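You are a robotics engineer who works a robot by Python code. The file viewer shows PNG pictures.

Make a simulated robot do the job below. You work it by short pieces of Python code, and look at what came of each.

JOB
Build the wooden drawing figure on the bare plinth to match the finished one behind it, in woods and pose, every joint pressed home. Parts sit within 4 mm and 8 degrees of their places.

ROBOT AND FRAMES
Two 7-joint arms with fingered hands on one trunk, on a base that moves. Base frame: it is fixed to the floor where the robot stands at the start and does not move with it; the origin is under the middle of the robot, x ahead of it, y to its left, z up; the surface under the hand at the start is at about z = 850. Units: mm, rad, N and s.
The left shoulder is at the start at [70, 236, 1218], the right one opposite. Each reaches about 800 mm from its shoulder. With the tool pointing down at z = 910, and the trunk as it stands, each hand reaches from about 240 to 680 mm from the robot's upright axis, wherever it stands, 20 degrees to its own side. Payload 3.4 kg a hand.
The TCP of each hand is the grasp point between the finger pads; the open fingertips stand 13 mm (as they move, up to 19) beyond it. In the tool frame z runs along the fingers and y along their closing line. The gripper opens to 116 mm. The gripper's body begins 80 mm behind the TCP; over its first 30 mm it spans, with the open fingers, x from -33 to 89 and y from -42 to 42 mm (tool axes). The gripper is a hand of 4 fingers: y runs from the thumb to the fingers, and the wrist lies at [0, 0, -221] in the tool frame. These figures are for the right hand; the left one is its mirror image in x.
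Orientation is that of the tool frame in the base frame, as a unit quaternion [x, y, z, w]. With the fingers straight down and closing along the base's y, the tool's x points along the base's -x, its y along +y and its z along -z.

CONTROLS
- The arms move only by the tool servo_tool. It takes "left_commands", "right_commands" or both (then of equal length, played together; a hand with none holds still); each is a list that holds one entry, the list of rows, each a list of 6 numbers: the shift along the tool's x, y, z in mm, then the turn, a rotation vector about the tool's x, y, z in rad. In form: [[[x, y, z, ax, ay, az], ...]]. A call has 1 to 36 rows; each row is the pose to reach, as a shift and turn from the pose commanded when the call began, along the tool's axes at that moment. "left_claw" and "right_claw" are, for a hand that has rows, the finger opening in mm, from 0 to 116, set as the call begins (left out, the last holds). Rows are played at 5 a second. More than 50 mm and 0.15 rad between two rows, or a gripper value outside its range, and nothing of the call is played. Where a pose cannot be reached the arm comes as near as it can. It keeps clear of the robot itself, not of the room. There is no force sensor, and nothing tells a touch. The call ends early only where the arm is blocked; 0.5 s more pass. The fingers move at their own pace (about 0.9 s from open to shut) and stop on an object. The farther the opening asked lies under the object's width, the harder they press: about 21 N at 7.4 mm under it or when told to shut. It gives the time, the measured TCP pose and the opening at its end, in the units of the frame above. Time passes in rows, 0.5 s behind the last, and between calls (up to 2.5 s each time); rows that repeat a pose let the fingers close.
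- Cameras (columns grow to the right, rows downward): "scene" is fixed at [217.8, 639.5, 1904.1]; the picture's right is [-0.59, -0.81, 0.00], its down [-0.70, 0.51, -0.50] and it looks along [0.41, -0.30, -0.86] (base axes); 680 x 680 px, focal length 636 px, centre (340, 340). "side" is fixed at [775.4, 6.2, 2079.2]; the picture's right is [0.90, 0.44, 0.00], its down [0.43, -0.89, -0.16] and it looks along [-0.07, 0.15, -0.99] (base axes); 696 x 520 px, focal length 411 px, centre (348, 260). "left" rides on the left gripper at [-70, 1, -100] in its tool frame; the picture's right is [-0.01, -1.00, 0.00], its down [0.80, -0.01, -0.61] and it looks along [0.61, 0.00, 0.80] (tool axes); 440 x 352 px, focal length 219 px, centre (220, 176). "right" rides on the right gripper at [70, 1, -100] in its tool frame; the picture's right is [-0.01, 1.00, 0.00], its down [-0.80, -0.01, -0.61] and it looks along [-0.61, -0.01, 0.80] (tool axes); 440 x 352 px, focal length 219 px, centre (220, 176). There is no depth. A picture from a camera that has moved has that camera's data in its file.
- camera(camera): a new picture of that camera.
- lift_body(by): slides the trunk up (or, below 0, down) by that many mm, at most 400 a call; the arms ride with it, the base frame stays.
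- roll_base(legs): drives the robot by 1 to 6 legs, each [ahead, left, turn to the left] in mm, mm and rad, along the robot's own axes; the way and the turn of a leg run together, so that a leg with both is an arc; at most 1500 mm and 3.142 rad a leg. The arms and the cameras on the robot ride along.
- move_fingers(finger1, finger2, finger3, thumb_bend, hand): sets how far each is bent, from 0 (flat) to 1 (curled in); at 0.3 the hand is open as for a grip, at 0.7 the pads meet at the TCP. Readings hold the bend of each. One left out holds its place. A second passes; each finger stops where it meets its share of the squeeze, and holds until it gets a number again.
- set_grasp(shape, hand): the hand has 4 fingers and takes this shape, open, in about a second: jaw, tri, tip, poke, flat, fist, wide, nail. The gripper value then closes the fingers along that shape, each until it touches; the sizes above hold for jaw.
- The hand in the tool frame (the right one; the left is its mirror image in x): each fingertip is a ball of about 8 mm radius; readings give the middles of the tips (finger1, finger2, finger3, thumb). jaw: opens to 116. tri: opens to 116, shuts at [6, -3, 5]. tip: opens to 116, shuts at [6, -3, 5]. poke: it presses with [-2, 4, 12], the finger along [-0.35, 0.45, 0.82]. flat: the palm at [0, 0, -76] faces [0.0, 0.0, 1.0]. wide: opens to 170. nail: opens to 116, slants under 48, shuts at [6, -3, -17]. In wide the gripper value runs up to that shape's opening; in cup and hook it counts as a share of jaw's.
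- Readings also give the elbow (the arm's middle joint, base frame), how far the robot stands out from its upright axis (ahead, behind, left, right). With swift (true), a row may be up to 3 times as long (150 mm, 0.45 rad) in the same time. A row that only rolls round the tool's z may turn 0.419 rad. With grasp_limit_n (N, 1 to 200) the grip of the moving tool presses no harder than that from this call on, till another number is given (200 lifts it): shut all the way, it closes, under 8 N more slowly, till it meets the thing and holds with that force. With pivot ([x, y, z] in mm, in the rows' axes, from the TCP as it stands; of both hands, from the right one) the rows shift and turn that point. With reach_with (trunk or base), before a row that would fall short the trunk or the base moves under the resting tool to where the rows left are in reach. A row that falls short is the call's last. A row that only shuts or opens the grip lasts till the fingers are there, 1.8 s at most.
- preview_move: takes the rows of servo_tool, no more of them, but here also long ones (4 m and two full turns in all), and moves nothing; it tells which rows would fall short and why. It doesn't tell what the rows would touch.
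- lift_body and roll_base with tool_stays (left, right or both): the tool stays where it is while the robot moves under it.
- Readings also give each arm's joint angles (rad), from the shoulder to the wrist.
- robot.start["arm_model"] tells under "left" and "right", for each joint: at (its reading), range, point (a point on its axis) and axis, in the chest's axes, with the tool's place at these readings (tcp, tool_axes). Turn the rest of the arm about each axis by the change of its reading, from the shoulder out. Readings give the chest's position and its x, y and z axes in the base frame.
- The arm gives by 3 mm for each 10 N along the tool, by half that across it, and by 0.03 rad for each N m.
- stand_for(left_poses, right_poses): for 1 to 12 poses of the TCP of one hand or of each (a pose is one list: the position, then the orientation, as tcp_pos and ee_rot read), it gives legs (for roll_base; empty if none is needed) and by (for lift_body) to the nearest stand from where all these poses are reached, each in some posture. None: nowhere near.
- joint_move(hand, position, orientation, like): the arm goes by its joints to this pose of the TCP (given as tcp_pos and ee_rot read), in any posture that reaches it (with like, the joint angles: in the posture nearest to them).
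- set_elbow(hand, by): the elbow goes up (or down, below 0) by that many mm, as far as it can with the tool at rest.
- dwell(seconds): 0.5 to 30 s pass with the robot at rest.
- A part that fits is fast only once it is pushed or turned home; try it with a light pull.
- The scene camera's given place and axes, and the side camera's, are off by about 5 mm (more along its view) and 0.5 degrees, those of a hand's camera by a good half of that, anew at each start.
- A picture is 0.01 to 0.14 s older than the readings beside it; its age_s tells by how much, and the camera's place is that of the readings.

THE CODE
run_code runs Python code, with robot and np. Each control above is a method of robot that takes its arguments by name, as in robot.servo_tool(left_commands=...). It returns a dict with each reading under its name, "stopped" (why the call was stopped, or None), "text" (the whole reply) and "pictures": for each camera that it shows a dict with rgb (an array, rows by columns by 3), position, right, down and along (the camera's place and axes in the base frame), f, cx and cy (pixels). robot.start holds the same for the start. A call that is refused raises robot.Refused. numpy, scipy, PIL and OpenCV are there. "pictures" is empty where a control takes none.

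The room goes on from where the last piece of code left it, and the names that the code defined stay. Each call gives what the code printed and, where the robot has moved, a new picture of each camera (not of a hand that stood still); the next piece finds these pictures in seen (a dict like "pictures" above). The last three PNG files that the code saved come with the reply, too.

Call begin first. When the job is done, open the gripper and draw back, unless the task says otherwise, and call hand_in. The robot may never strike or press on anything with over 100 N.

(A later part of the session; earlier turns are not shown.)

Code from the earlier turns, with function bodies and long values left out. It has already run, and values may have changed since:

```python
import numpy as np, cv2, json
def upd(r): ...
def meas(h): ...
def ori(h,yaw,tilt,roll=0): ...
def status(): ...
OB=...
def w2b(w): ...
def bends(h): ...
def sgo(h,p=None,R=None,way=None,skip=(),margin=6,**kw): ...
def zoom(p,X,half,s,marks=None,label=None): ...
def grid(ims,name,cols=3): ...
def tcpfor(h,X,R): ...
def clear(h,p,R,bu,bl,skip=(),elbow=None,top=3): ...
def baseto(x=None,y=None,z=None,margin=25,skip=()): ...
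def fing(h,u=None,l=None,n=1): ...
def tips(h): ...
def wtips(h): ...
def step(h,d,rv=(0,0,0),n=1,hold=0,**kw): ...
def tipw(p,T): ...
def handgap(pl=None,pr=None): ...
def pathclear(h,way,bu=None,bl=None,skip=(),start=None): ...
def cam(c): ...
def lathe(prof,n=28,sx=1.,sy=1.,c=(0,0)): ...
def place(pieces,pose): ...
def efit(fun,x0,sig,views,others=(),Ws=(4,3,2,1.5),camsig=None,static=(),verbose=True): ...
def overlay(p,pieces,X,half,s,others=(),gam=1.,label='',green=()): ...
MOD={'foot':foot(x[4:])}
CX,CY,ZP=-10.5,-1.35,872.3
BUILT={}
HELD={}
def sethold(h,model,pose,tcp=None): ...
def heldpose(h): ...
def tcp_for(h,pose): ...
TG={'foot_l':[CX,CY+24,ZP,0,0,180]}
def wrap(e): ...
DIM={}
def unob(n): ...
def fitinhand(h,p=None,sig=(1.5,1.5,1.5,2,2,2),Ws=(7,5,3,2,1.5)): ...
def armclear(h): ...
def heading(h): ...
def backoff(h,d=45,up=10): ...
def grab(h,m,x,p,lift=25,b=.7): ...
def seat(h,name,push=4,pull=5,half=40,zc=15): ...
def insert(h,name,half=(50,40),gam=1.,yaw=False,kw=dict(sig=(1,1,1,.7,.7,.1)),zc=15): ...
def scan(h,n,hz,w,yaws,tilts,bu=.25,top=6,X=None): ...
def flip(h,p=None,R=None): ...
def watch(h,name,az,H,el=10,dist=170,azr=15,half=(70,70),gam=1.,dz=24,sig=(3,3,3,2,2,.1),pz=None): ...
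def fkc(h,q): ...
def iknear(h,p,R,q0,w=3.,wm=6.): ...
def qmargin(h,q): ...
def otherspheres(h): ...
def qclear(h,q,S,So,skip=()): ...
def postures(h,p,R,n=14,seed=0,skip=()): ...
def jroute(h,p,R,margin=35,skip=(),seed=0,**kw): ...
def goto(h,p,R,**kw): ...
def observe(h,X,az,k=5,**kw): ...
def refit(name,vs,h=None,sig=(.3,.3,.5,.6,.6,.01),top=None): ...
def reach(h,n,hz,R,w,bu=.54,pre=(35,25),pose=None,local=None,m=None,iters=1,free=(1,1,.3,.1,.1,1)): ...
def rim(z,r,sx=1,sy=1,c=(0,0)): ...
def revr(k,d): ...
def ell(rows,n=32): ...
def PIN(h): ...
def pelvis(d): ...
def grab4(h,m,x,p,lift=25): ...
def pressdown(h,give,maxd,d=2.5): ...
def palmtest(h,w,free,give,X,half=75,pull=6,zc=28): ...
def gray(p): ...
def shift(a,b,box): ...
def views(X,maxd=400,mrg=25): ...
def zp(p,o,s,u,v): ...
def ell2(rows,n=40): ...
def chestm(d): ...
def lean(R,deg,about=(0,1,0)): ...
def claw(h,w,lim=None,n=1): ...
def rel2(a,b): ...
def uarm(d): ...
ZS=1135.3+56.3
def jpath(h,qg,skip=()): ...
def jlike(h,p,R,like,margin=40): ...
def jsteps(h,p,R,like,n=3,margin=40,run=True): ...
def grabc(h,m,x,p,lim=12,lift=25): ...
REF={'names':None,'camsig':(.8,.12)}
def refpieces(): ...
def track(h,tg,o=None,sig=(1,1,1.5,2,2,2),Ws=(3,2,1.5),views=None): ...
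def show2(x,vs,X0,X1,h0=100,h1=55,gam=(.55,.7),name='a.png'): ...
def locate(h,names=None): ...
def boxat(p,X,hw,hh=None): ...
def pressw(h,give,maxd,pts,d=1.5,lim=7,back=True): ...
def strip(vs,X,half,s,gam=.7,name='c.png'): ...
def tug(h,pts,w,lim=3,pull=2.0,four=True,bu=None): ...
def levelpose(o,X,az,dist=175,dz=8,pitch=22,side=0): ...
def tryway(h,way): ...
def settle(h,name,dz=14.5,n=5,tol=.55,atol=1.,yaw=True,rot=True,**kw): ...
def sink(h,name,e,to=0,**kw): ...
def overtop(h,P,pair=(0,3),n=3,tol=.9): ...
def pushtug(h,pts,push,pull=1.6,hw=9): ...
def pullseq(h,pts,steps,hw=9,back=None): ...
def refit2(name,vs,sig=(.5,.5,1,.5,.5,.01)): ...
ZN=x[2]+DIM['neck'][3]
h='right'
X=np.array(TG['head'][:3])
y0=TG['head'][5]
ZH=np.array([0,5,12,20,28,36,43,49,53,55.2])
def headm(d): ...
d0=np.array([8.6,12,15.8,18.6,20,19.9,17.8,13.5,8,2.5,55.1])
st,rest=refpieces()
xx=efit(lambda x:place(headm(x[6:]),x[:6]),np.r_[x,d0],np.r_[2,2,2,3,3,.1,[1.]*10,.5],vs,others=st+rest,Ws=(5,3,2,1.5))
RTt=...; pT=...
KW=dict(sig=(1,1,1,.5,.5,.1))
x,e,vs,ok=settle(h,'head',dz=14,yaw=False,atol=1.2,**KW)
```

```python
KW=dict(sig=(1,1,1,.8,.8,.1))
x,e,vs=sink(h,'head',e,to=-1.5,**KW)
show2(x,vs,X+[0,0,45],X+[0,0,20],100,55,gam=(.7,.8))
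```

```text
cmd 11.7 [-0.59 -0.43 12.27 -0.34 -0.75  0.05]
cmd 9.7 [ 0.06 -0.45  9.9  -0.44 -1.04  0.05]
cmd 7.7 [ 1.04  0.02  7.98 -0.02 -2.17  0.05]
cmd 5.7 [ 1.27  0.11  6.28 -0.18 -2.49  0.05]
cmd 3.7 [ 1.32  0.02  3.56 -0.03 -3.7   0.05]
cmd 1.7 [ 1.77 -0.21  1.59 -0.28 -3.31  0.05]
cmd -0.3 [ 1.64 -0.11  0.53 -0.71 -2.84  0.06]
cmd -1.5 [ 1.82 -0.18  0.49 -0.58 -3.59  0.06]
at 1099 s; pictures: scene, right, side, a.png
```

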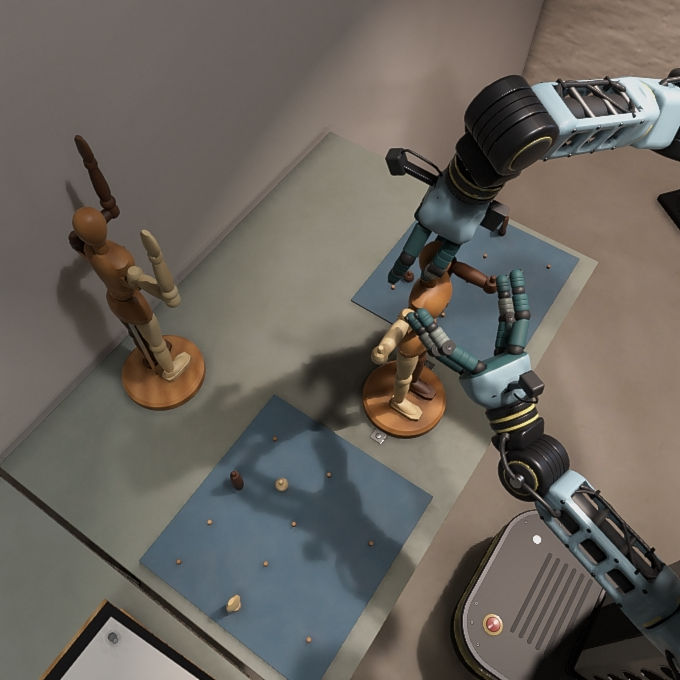

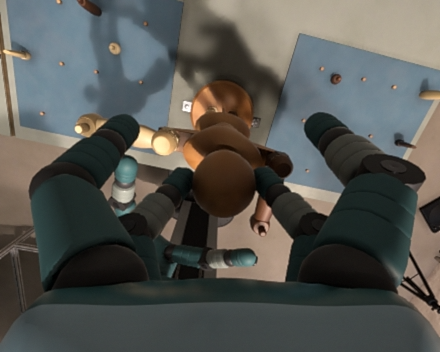

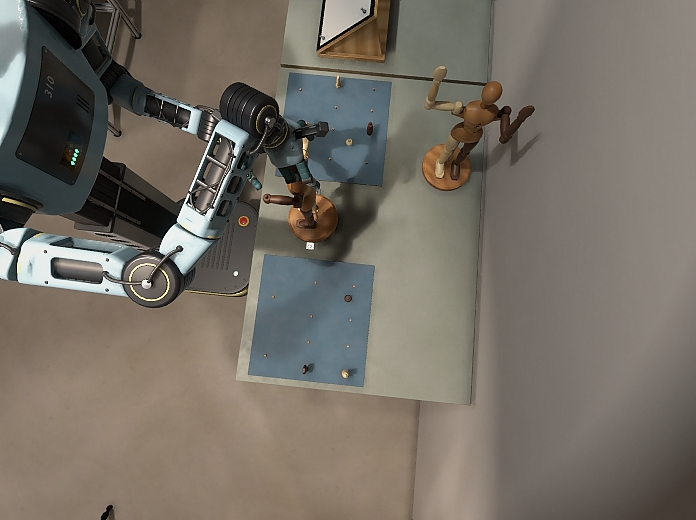

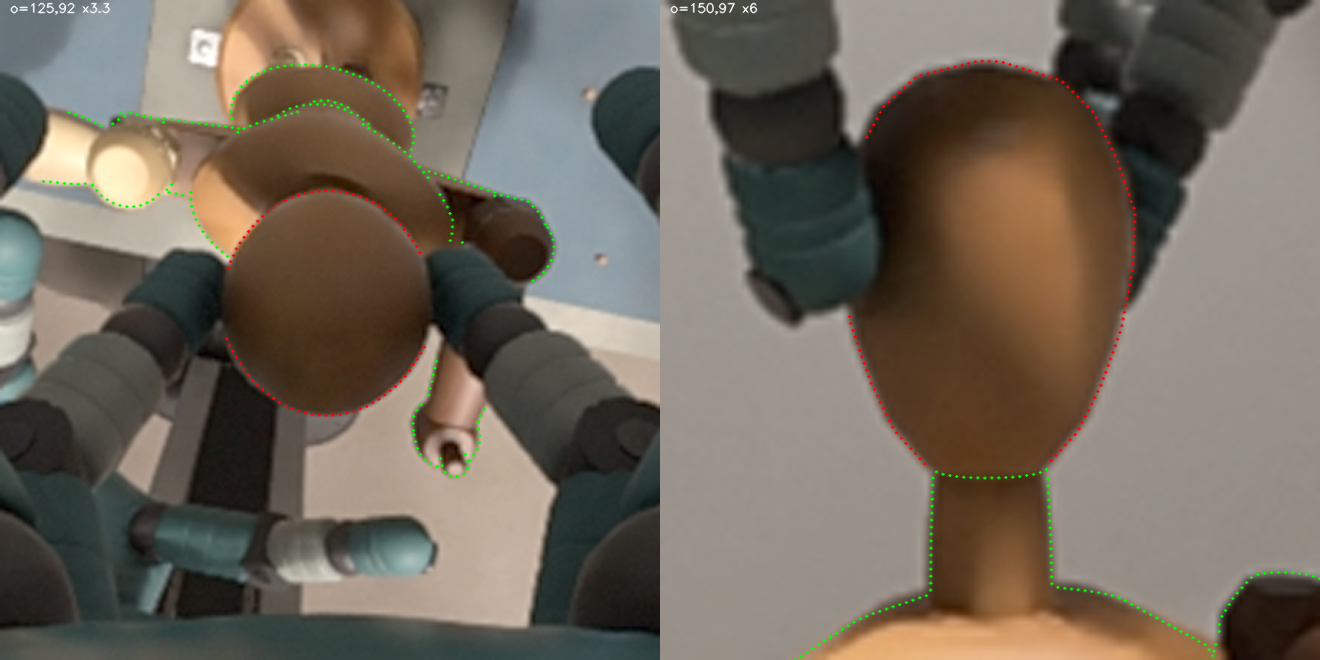

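```python
step(h,(0,0,-3),n=2,hold=1); step(h,(0,0,3.5),hold=1)
fing(h,l=w2b(50)); fing(h,l=w2b(64)); HELD.pop(h); BUILT['head']=('head',np.array([CX-.1,CY,ZN,0,0,0.]))
OB.pop('B_neck_peg'); OB['B_head']=((CX,CY,ZN+22),(CX,CY,ZN+35),20.5)
backoff('left',55,0); step(h,(0,0,20),n=2); claw(h,116,200,n=3)
RV=ori(h,90,0)
way=[(np.array([CX,CY,1290.]),RV),(np.array([CX,CY,1235.]),RV)]
print(pathclear(h,way),pathclear(h,way+[(np.array([CX,CY,1210.]),RV)],skip=('B_head',)))
sgo(h,way=way,step=15,hold=1,margin=0); status()
REF['names']=['chest','pelvis','uarm_d','uarm_l','neck','head']
p=locate(h); print(tipw(p,[[0,0,0]]),p['extra'])
b=cam('left'); grid([overlay(p,place(MOD['head'],BUILT['head'][1]),X+[0,0,30],140,2.3,green=refpieces()[0]),zoom(b,X+[0,0,10],140,2.3)],'a.png')
```

```text
[(14.6, 'B_head'), (25.1, 'B_uarm_d'), (26.1, 'B_uarm_d_peg')] [(16.0, 'B_uarm_d'), (23.5, 'B_uarm_d_peg'), (28.0, 'B_chest_b')]
base [-534.62   -8.99] -0.1 chest z 1426.8
left [-117.07   49.1  1255.1 ] q [-0.538, 0.054, -0.291, 2.115, -0.553, 0.522, 2.08] elbow [-581.  232. 1177.] w 115.6
right [ -11.46   -0.19 1234.7 ] q [1.464, 0.096, -1.306, 1.168, 1.37, -1.756, 1.04] elbow [-193. -243. 1406.] w 115.9
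[[ -11.76    0.4  1234.48]] [-0.38 -0.84 -0.2  -0.11  0.03  0.04]
at 1109 s; pictures: scene, right, left, side, a.png
```

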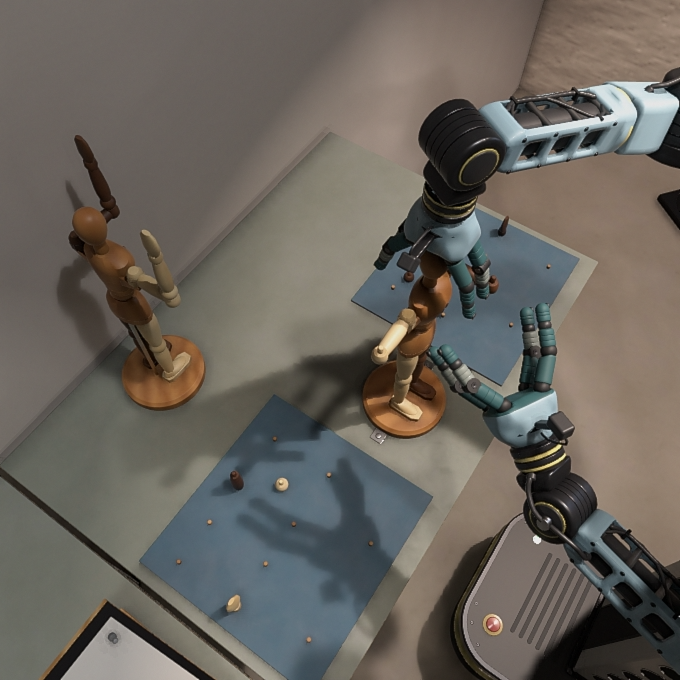

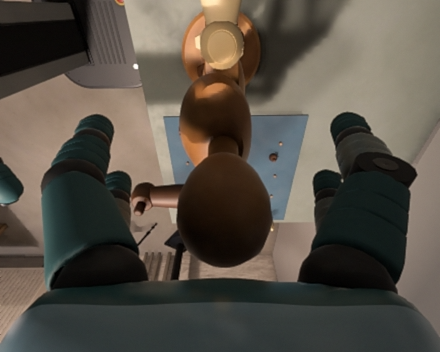

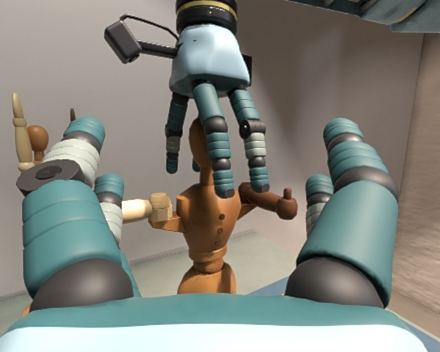

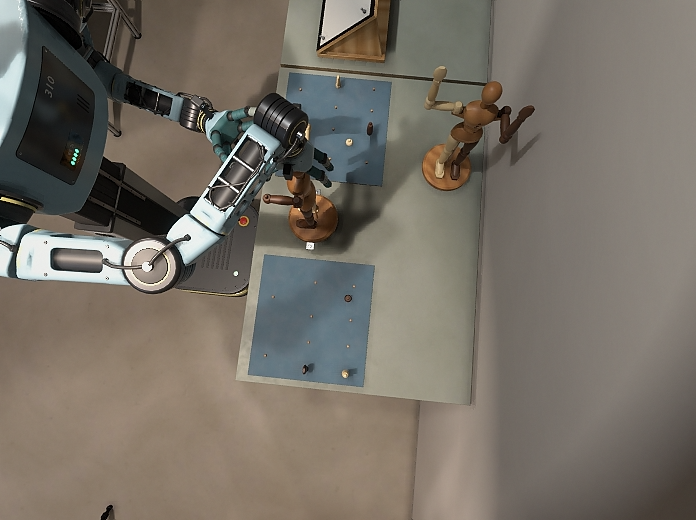

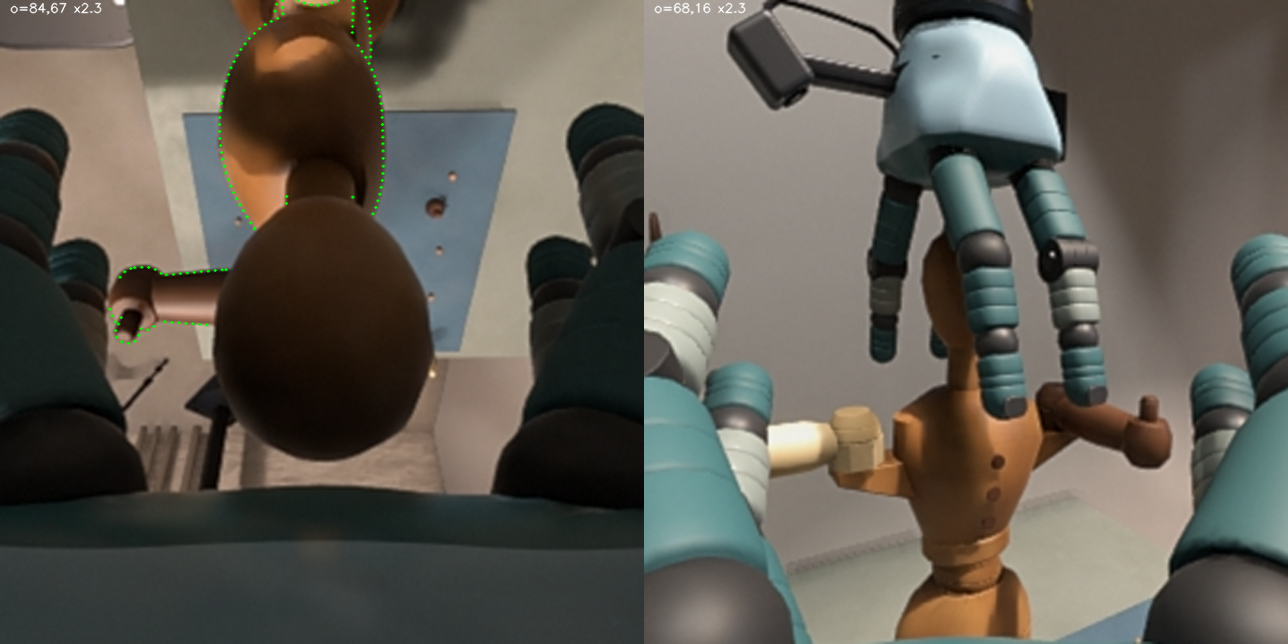

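```python
step(h,(1,-1.5,-15),n=2,hold=1)
vs=pressw(h,10,26,[[CX,CY+55,1203],[CX-15,CY,1135]],d=2,lim=4)
strip(vs,X+[0,0,-10],110,2.2,gam=1)
```

```text
2.0 give -0.1 (-0.11, 0.1) (-0.08, -0.07) tips 0.0
4.0 give -0.5 (-0.0, 0.09) (-0.01, -0.07) tips 0.0
6.0 give 0.3 (-0.07, 0.17) (0.02, -0.07) tips 0.0
8.0 give 1.5 (-0.23, 0.26) (-0.13, -0.07) tips 0.0
10.0 give 3.3 (-0.09, 0.18) (-0.06, -0.12) tips 0.0
12.0 give 3.5 (-0.28, 0.31) (-0.22, -0.14) tips 0.0
14.0 give 5.0 (-0.37, 0.38) (-0.33, -0.17) tips 0.0
16.0 give 6.2 (-0.49, 0.48) (-0.48, -0.18) tips 0.0
18.0 give 8.0 (-0.22, 0.31) (-0.37, -0.31) tips 0.0
20.0 give 10.0 (-0.31, 0.34) (-0.63, -0.27) tips 0.0
after (0.36, -0.05, 0.99) (0.24, 0.01, 0.997)
at 1117 s; pictures: scene, right, side, c.png
```

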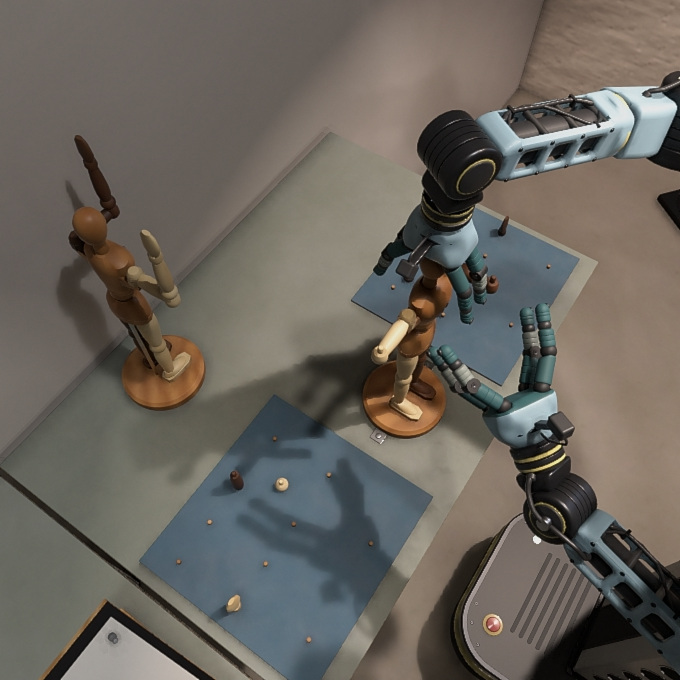

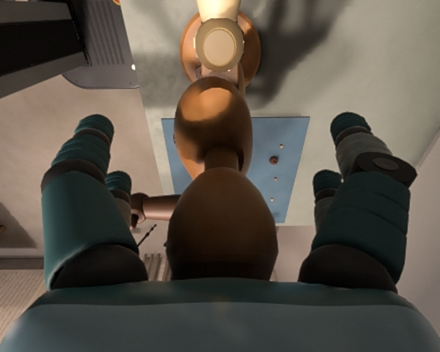

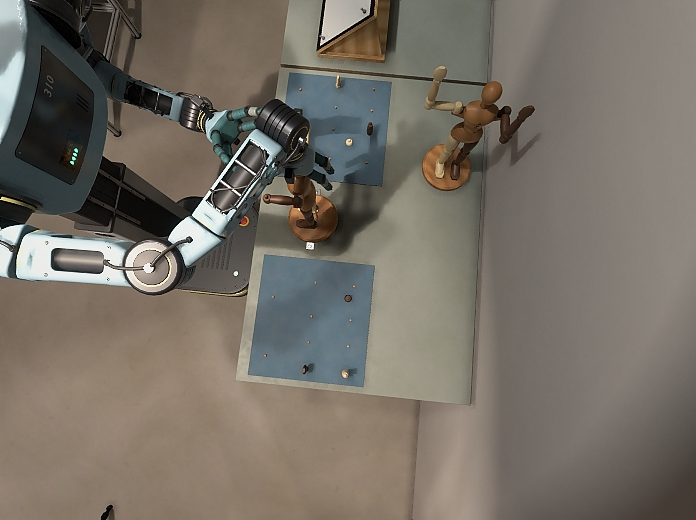

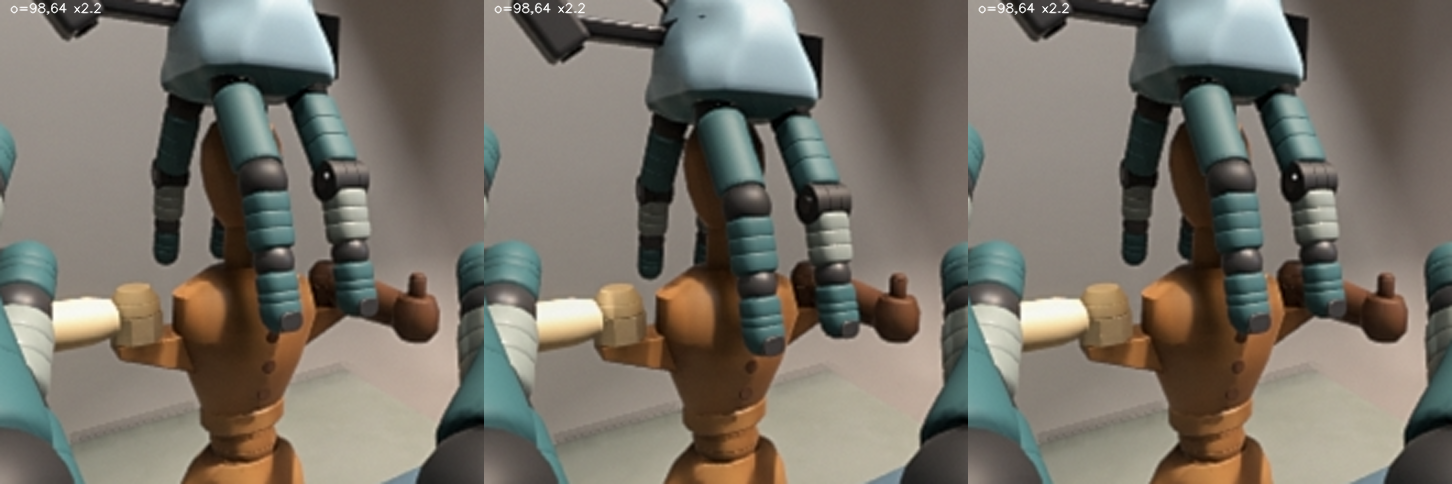

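```python
step(h,(0,0,65),n=4); fing(h,.4,w2b(60))
RH2=ori(h,20,15); Xp=X+[0,0,31]
sgo(h,way=[(tcpfor(h,Xp+[0,0,25],RH2),RH2),(tcpfor(h,Xp+[0,0,4],RH2),RH2)],step=15,hold=1,margin=3)
step('left',meas('left')[1][:,2]*[40,40,0],n=2,hold=1); print(handgap())
p=overtop(h,Xp,pair=(1,2),n=2,tol=1.2)
a0=cam('left'); fing(h,l=.7); upd(robot.dwell(seconds=.5)); T=wtips(h)
pts=[X+[0,0,3],[CX,CY+55,1203],[CX-15,CY,1135],T[2]+[0,0,6],T[1]+[0,0,6]]
a1=cam('left'); print('grip',*[shift(a0,a1,boxat(a0,P,10)) for P in pts[:3]])
vs=pullseq(h,pts,[1,1.1],hw=10); step(h,(0,0,-2.1),hold=1); fing(h,l=w2b(60))
strip(vs,X+[0,0,0],75,4,gam=1)
```

```text
42.451777629591184
tips [ -12.03   -0.35 1278.34] [ 1.43 -1.   -7.48]
tips [ -10.92   -2.01 1267.66] [0.32 0.66 3.2 ]
tips [  -9.13    0.42 1267.93] [-1.47 -1.77  2.93]
grip (-0.01, 0.0, 0.998) (0.14, -0.09, 0.996) (-0.04, 0.04, 0.999)
1.0 (0.0, -0.08, 0.996) (0.14, -0.13, 0.996) (0.01, -0.0, 0.997) (-0.09, -0.45, 0.984) (0.17, -0.4, 0.998)
2.1 (-0.04, -0.11, 0.998) (0.11, -0.16, 0.995) (0.07, 0.01, 0.998) (-0.38, -0.99, 0.977) (-0.11, -0.55, 0.998)
at 1130 s; pictures: scene, right, left, side, c.png
```

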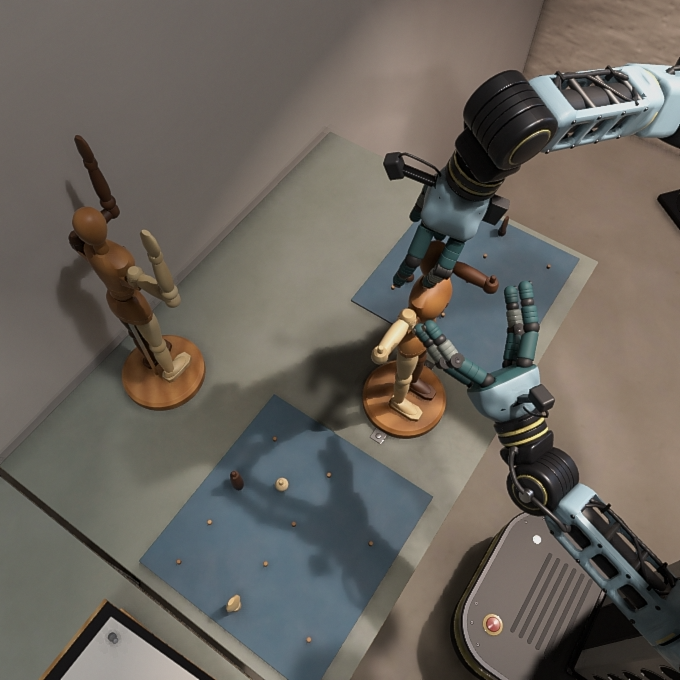

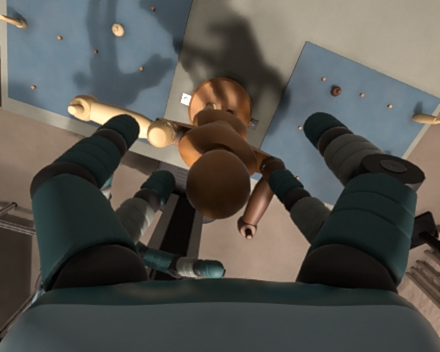

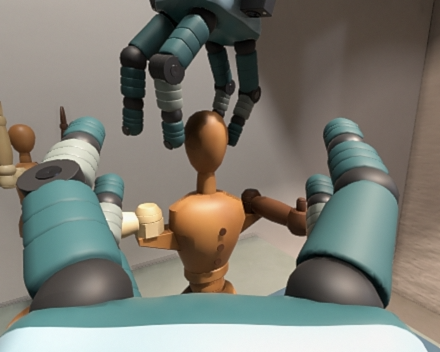

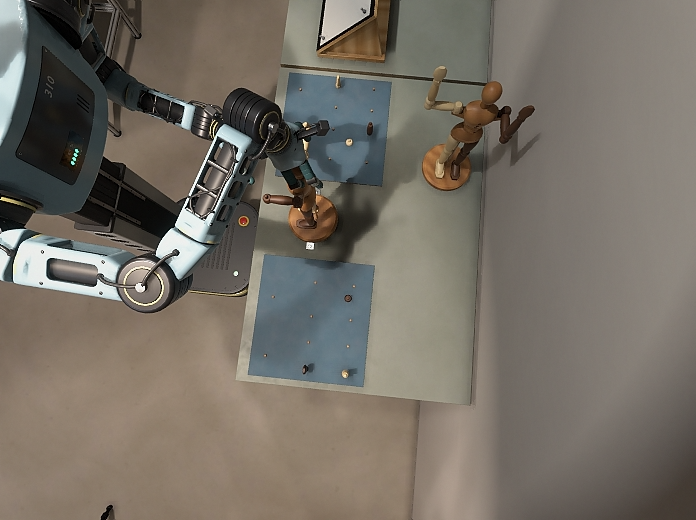

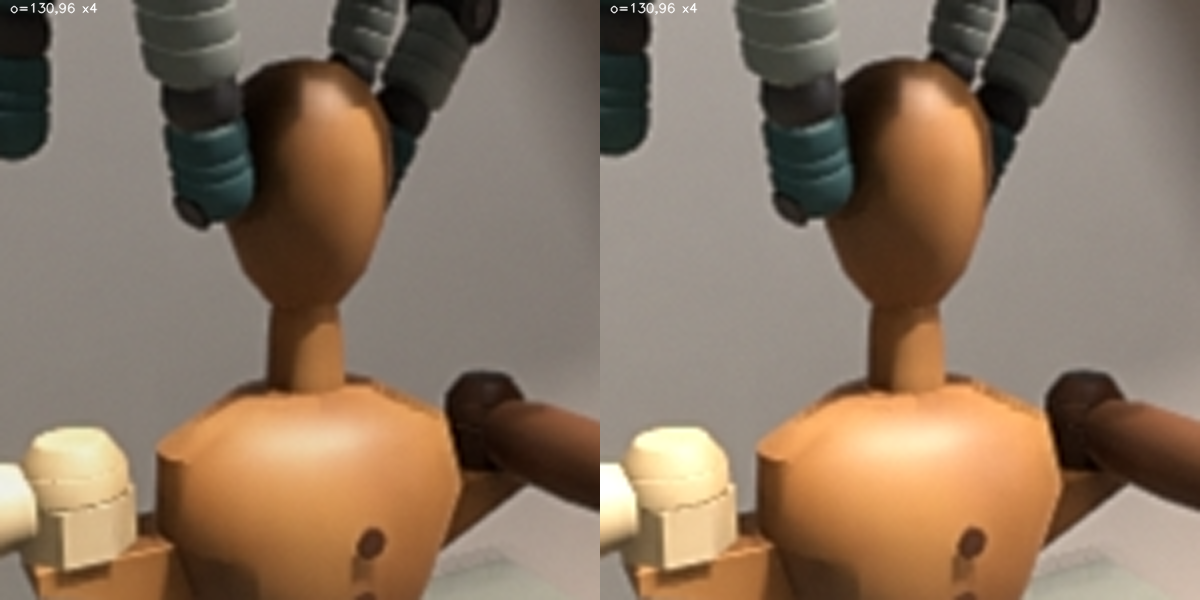

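```python
step(h,(0,0,55),n=3); backoff('left',40,0)
RE=ori(h,15,22)
sgo(h,way=[(np.array([-10,-170,1330.]),RE),(np.array([40,-240,1200.]),RE),(np.array([70,-240,1080.]),RE)],margin=20)
print(armclear('left'))
baseto(-525,-30,1340); status()
x,p=reach(h,'elbow_d',10.8,RE,36,bu=.48,pre=(10,45),iters=2)
T=tipw(p,tips(h)); print(T.round(1), T[1:3].mean(0)-x[:3])
```

```text
[(54.0, 'B_uarm_l'), (58.4, 'B_uarm_l_peg'), (65.6, 'B_uarm_d')]
base [-529.59  -31.15] -0.0 chest z 1341.1
left [-109.23   29.11 1168.8 ] q [-0.548, 0.063, -0.288, 2.126, -0.545, 0.524, 2.077] elbow [-574.  217. 1092.] w 115.6
right [  81.2 -260.8  994.6] q [1.038, 0.759, -1.23, 1.424, 1.058, -1.112, 1.965] elbow [-262. -435. 1241.] w 88.6
fit [ 121.01 -233.3   855.91    0.01   -0.01   -0.09] sd [0.14 0.12 0.3  0.1  0.1  0.99] n/med [(98, 0.42)]
n 17 extra [-0.3  0.2 -0.   0.1 -0.1  0.1] part [ 121.31 -233.24  856.19    0.01   -0.05   -0.05] to go [ 1.04  1.   -0.37]
n 18 extra [ 0.   2.1  0.7 -0.  -0.1  0.2] part [ 120.57 -233.85  856.27    0.01   -0.05   -0.1 ] to go [ 0.69 -0.37 -0.88]
[(4.3, 'table'), (8.8, 'elbow_d'), (15.8, 'elbow_d_peg')]
[[ 163.6 -263.5  883. ]
 [ 127.2 -259.4  867.6]
 [ 113.5 -207.3  868.3]
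 [ 143.1 -185.6  882. ]] [-0.23  0.49 11.67]
at 1146 s; pictures: scene, right, left, side, a.png
```

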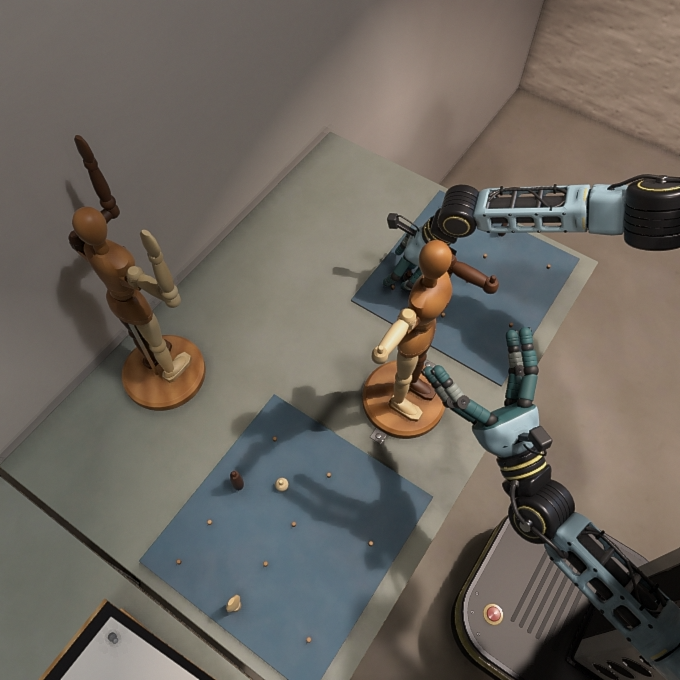

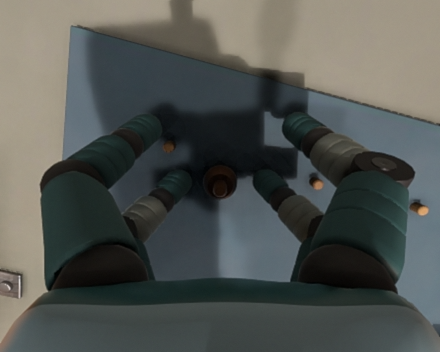

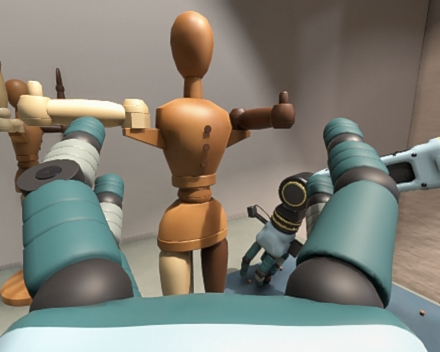

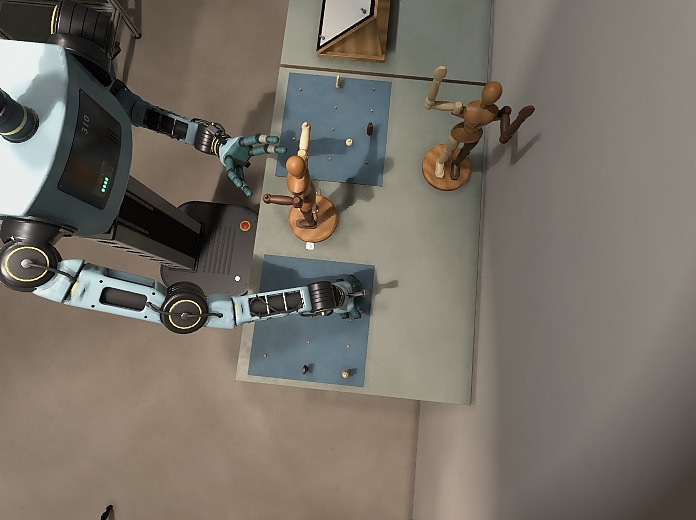

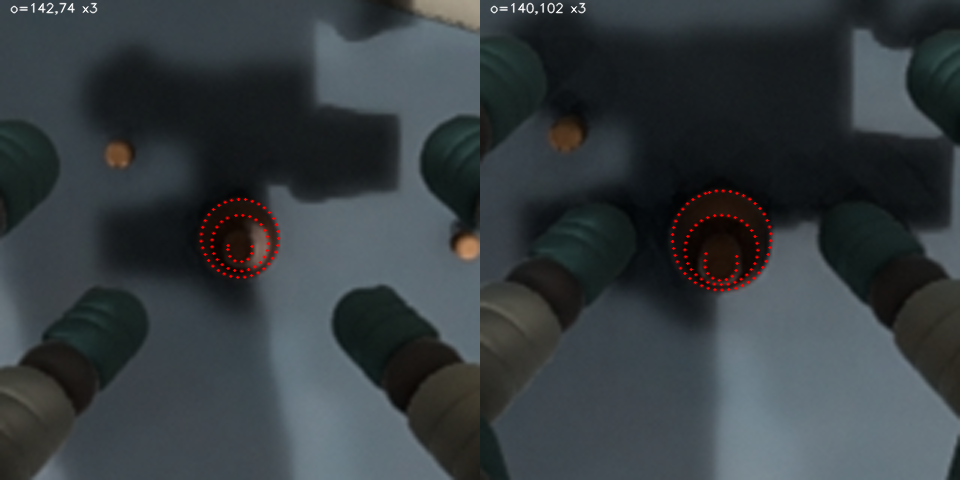

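```python
grab(h,'elbow',x,p,lift=25)
p=fitinhand(h,sig=(1.5,1.5,1,3,3,.1)); print(heldpose(h))
grid([overlay(p,place(MOD['elbow'],heldpose(h)),heldpose(h)[:3]+[0,0,10],45,8,gam=.55)],'a.png')
```

```text
closed [-19.3  16.7   6.4 -19.3 -14.8   6.5] [0.48, 0.63, 0.64, 0.48]
lifted [-19.3  16.7   6.4 -19.3 -14.8   6.5]
fit [ 121.22 -235.87  880.36   -1.33   -2.63   -0.09] sd [0.3  0.24 0.64 0.86 0.75 0.1 ] n/med [(93, 0.28)]
in-hand change [-1.59 -2.5   1.32 -1.35 -2.7   0.  ]
[ 121.22 -235.87  880.36   -1.33   -2.63   -0.09]
at 1149 s; pictures: scene, right, side, a.png
```

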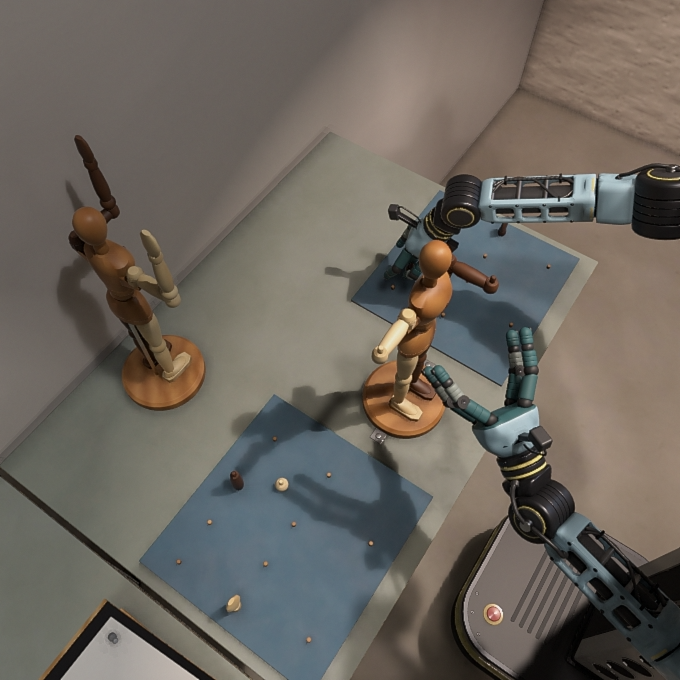

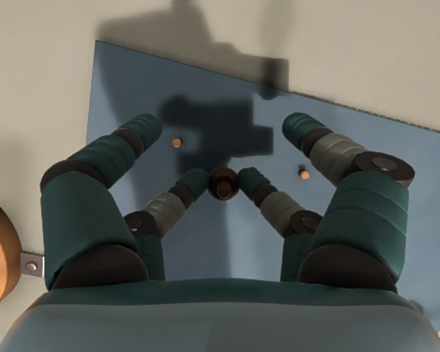

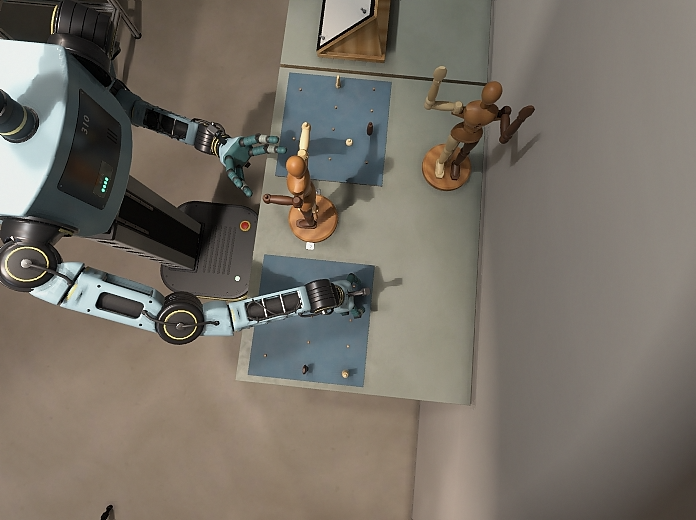

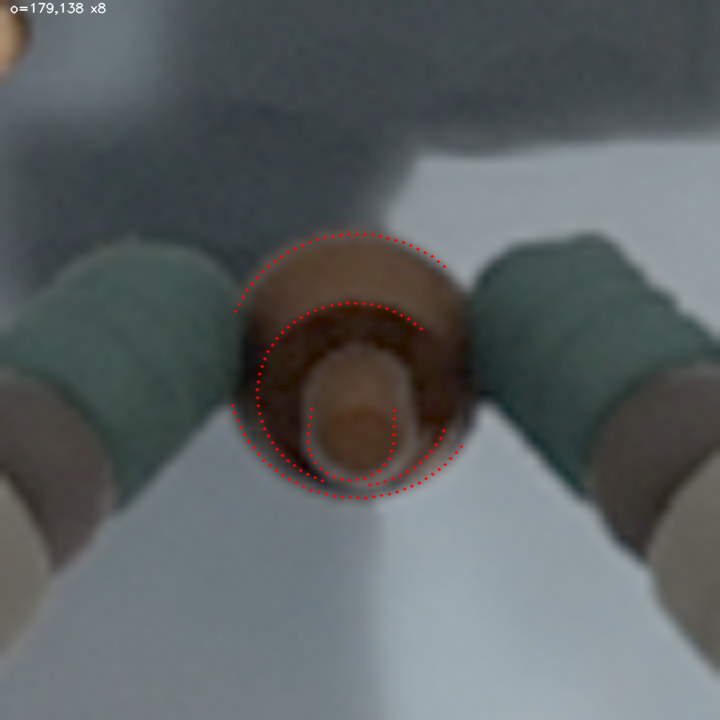

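```python
unob('elbow_d'); ZE=ZS+DIM['uarm'][15]; print(ZE,DIM['elbow'])
DIM['elbow'][6]=3.8; DIM['elbow'][7]=10.3; DIM['elbow'][4]=7.0; MOD['elbow']=revr('elbow',DIM['elbow'])
TG['elbow_d']=[CX-.1-66,CY-55.4,ZE,0,0,heldpose(h)[5]-20]; X=np.array(TG['elbow_d'][:3])
step(h,(0,0,100),n=4); step('left',(-15,25,0),n=2)
baseto(-550,-40,1420)
pT,RTt=tcp_for(h,np.add(TG['elbow_d'],[0,0,24,0,0,0])); print(pT,meas(h)[0],RTt[:,2])
way=[(np.array([-20,-260,1220.]),RE),(np.array([-75,-160,1290.]),RTt),(pT+[-5,-10,20],RTt),(pT,RTt)]
print(pathclear(h,way),clear(h,pT-[0,0,28],RTt,*bends(h))); sgo(h,way=way,step=30,hold=1)
for az in(-35,-45,-55):
    pO,RO=levelpose('left',X,az,dist=185); print(az,pO.round(),pathclear('left',[(pO,RO)]),round(handgap(pl=(pO,RO),pr=(pT-[0,0,28],RTt))),tryway('left',[(pO,RO)]))
```

```text
1211.7063338175708 [ 5.67  9.26 10.82 10.17  7.55 16.64  3.13 10.91]
[ -58.63  -56.76 1257.94] [ 116.88 -236.44 1079.9 ] [ 0.34  0.   -0.94]
[(1.4, 'B_head'), (19.3, 'B_uarm_d_peg'), (24.2, 'B_neck')] [(1.1, 'B_uarm_d'), (3.0, 'B_uarm_d_peg'), (3.4, 'B_head')]
Traceback (most recent call last):
  File "code193", line 9, in <module>
    print(pathclear(h,way),clear(h,pT-[0,0,28],RTt,*bends(h))); sgo(h,way=way,step=30,hold=1)
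                                                                ~~~^^^^^^^^^^^^^^^^^^^^^^^^^^
  File "code22", line 56, in sgo
    if c[0][0]<margin: raise Short('clearance %s'%c)
                       ^^^^^^^^^^^^^^^^^^^^^^^^^^^^^
Short: clearance [(1.4, 'B_head'), (19.3, 'B_uarm_d_peg'), (24.2, 'B_neck')]
at 1155 s; pictures: scene, right, left, side
```

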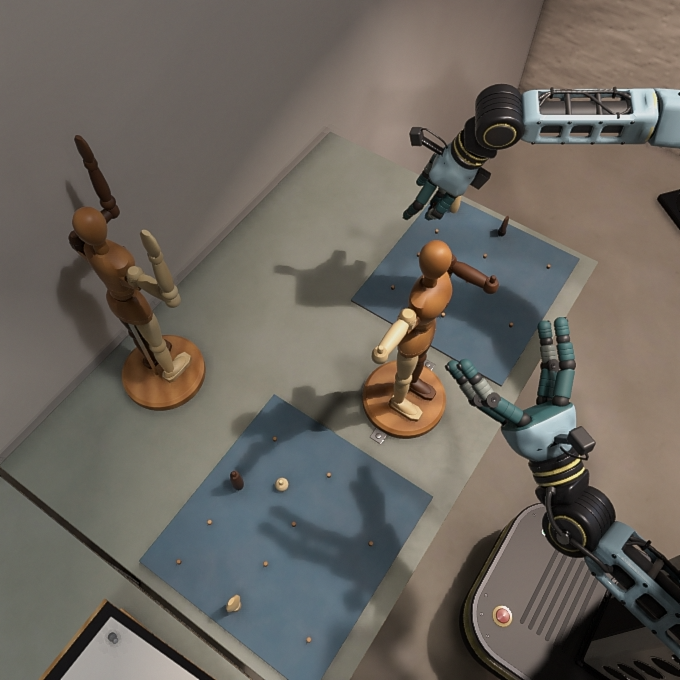

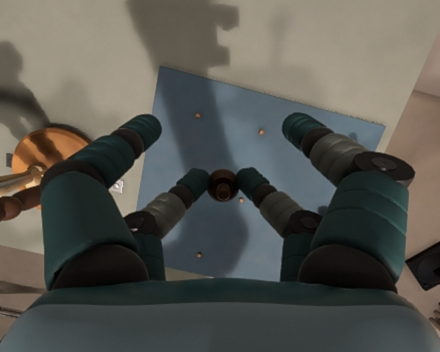

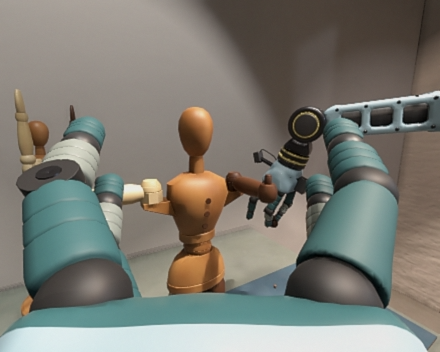

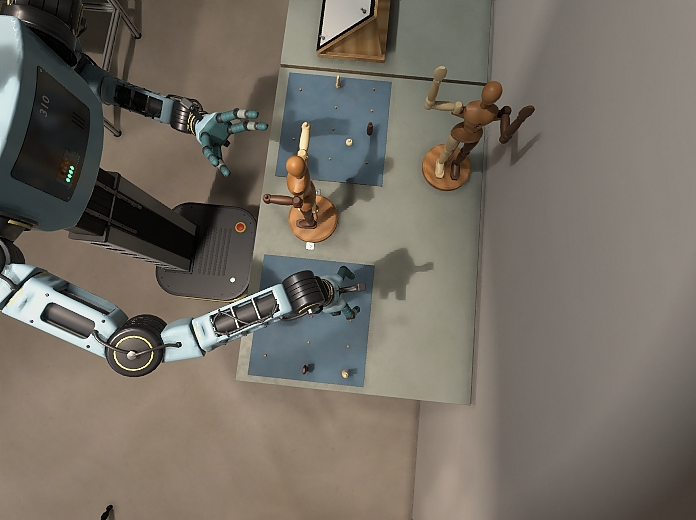

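```python
def scanyaw(h,name,heads,dzs=(24,0),bu=None,skip=()):
    cur=heldpose(h); hc=heading(h); u,l=bends(h)
    for hd in heads:
        o=[]
        for dz in dzs:
            p_,R_=tcp_for(h,np.r_[TG[name][:2],TG[name][2]+dz,0,0,cur[5]+hd-hc]); o.append(clear(h,p_,R_,bu or u,l,skip=skip,top=2))
        ps=postures(h,p_+[0,0,24],R_,n=8); print(hd,o,[(round(a[0],2),a[1][4:].round(1).tolist()) for a in ps[:2]])
print(heading(h)); scanyaw(h,'elbow_d',(-15,60,110,130,150),bu=.52,skip=('B_uarm_d_peg',))
```

```text
15.087311891264832
-15 [[(1.6, 'B_head'), (25.5, 'B_uarm_d')], [(-1.4, 'B_head'), (4.1, 'B_uarm_d')]] [(np.float64(0.55), [-1.6, 1.4, 0.1]), (np.float64(0.55), [-1.6, 1.4, 0.1])]
60 [[(15.7, 'B_head'), (23.4, 'B_uarm_d')], [(-0.1, 'B_uarm_d'), (14.9, 'B_chest_b')]] [(np.float64(0.66), [-1.5, 1.3, -1.4]), (np.float64(0.66), [1.6, -1.3, 1.8])]
110 [[(2.1, 'B_head'), (23.5, 'B_uarm_d')], [(-6.8, 'B_head'), (0.1, 'B_uarm_d')]] [(np.float64(0.64), [2.1, -1.3, 0.7]), (np.float64(0.61), [2.0, -1.4, 0.7])]
130 [[(9.9, 'B_head'), (24.3, 'B_uarm_d')], [(1.8, 'B_uarm_d'), (4.4, 'B_head')]] [(np.float64(0.5), [2.1, -1.5, 0.3]), (np.float64(0.49), [2.1, -1.5, 0.3])]
150 [[(7.2, 'B_head'), (25.1, 'B_uarm_d')], [(3.3, 'B_uarm_d'), (6.8, 'B_head')]] [(np.float64(0.36), [2.1, -1.6, -0.0]), (np.float64(0.36), [2.1, -1.6, -0.0])]
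at 1155 s; pictures: none, as the robot has not moved
```

```python
for bu in(.5,.58):
    print('bu',bu); scanyaw(h,'elbow_d',(20,35,50,75,85),bu=bu,skip=('B_uarm_d_peg','B_uarm_d'))
```

```text
bu 0.5
20 [[(15.9, 'B_head'), (35.6, 'B_neck')], [(21.8, 'B_head'), (23.2, 'B_chest_b')]] [(np.float64(0.65), [-1.7, 1.3, -0.5]), (np.float64(0.54), [-1.4, 1.1, -0.5])]
35 [[(29.2, 'B_head'), (47.2, 'B_chest_b')], [(30.6, 'B_chest_b'), (32.2, 'B_brk')]] [(np.float64(0.66), [-1.6, 1.3, -0.8]), (np.float64(0.64), [1.5, -1.3, 2.3])]
50 [[(24.1, 'B_head'), (39.3, 'B_chest_b')], [(20.4, 'B_chest_b'), (30.7, 'B_head')]] [(np.float64(0.66), [1.6, -1.3, 2.0]), (np.float64(0.66), [-1.6, 1.3, -1.1])]
75 [[(7.5, 'B_head'), (26.9, 'B_neck')], [(10.6, 'B_chest_b'), (11.9, 'B_head')]] [(np.float64(0.67), [-1.4, 1.3, -1.7]), (np.float64(0.66), [1.7, -1.3, 1.5])]
85 [[(4.2, 'B_head'), (25.4, 'B_neck')], [(5.0, 'B_head'), (10.7, 'B_chest_b')]] [(np.float64(0.66), [1.8, -1.3, 1.3]), (np.float64(0.66), [1.8, -1.3, 1.3])]
bu 0.58
20 [[(14.9, 'B_head'), (34.5, 'B_neck')], [(19.9, 'B_chest_b'), (20.3, 'B_head')]] [(np.float64(0.65), [-1.7, 1.3, -0.5]), (np.float64(0.54), [-1.4, 1.1, -0.5])]
35 [[(23.7, 'B_head'), (42.1, 'B_neck')], [(25.0, 'B_chest_b'), (29.4, 'B_head')]] [(np.float64(0.66), [-1.6, 1.3, -0.8]), (np.float64(0.64), [1.5, -1.3, 2.3])]
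50 [[(20.2, 'B_head'), (37.8, 'B_chest_b')], [(18.2, 'B_chest_b'), (27.1, 'B_head')]] [(np.float64(0.66), [1.6, -1.3, 2.0]), (np.float64(0.66), [-1.6, 1.3, -1.1])]
75 [[(11.7, 'B_head'), (31.9, 'B_neck')], [(12.7, 'B_head'), (15.3, 'B_chest_b')]] [(np.float64(0.67), [-1.4, 1.3, -1.7]), (np.float64(0.66), [1.7, -1.3, 1.5])]
85 [[(8.2, 'B_head'), (33.5, 'B_neck')], [(7.0, 'B_head'), (17.6, 'B_chest_b')]] [(np.float64(0.66), [1.8, -1.3, 1.3]), (np.float64(0.66), [1.8, -1.3, 1.3])]
at 1155 s; pictures: none, as the robot has not moved
```

```python
TG['elbow_d'][5]=heldpose(h)[5]+22-heading(h)
pT,RTt=tcp_for(h,np.add(TG['elbow_d'],[0,0,22,0,0,0]))
way=[(np.array([-20,-260,1220.]),RE),(np.array([-85,-160,1285.]),RTt),(pT+[-12,-15,15],RTt),(pT,RTt)]
print(pathclear(h,way)); sgo(h,way=way,step=30,hold=1)
res=[]
for az in(-25,-32,-40):
    pO,RO=levelpose('left',X,az,dist=180); r=(az,pO.round(),pathclear('left',[(pO,RO)]),round(handgap(pl=(pO,RO),pr=(pT-[0,0,28],RTt))),tryway('left',[(pO,RO)])); print(*r)
    if r[4]=='ok' and r[2][0][0]>10 and r[3]>10: res.append((pO,RO))
sgo('left',*res[0],margin=10,hold=1)
REF['names']=['chest','pelvis','uarm_d','neck','head']
x,e,vs=track(h,TG['elbow_d'],Ws=(6,4,3,2,1.5),sig=(1.5,1.5,1.5,2,2,.1)); print(e,[v['extra'].round(1) for v in vs],REF['off'])
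show2(x,vs,X+[10,0,15],X+[0,0,15],70,50,gam=(.55,.7))
```

```text
[(17.6, 'B_uarm_d_peg'), (18.4, 'B_head'), (23.1, 'B_uarm_d')]
-25 [-136.  -30. 1179.] [(51.2, 'B_chest_a'), (59.1, 'B_chest_b'), (61.1, 'other')] 52 ok
-32 [-132.  -23. 1179.] [(41.7, 'B_chest_a'), (51.1, 'B_chest_b'), (53.7, 'B_chest_c')] 48 ok
-40 [-127.  -16. 1179.] [(30.5, 'B_chest_a'), (41.6, 'B_chest_b'), (43.0, 'B_chest_c')] 42 ok
[-1.17 -1.16 23.58  4.22  0.79 -0.13] [array([ 0.3,  0.5,  1.1, -0.1, -0. ,  0. ]), array([ 0.9, -1. ,  1.1,  0.1,  0. , -0.1])] [-0.88 -0.61 -0.85]
at 1161 s; pictures: scene, right, left, side, a.png
```

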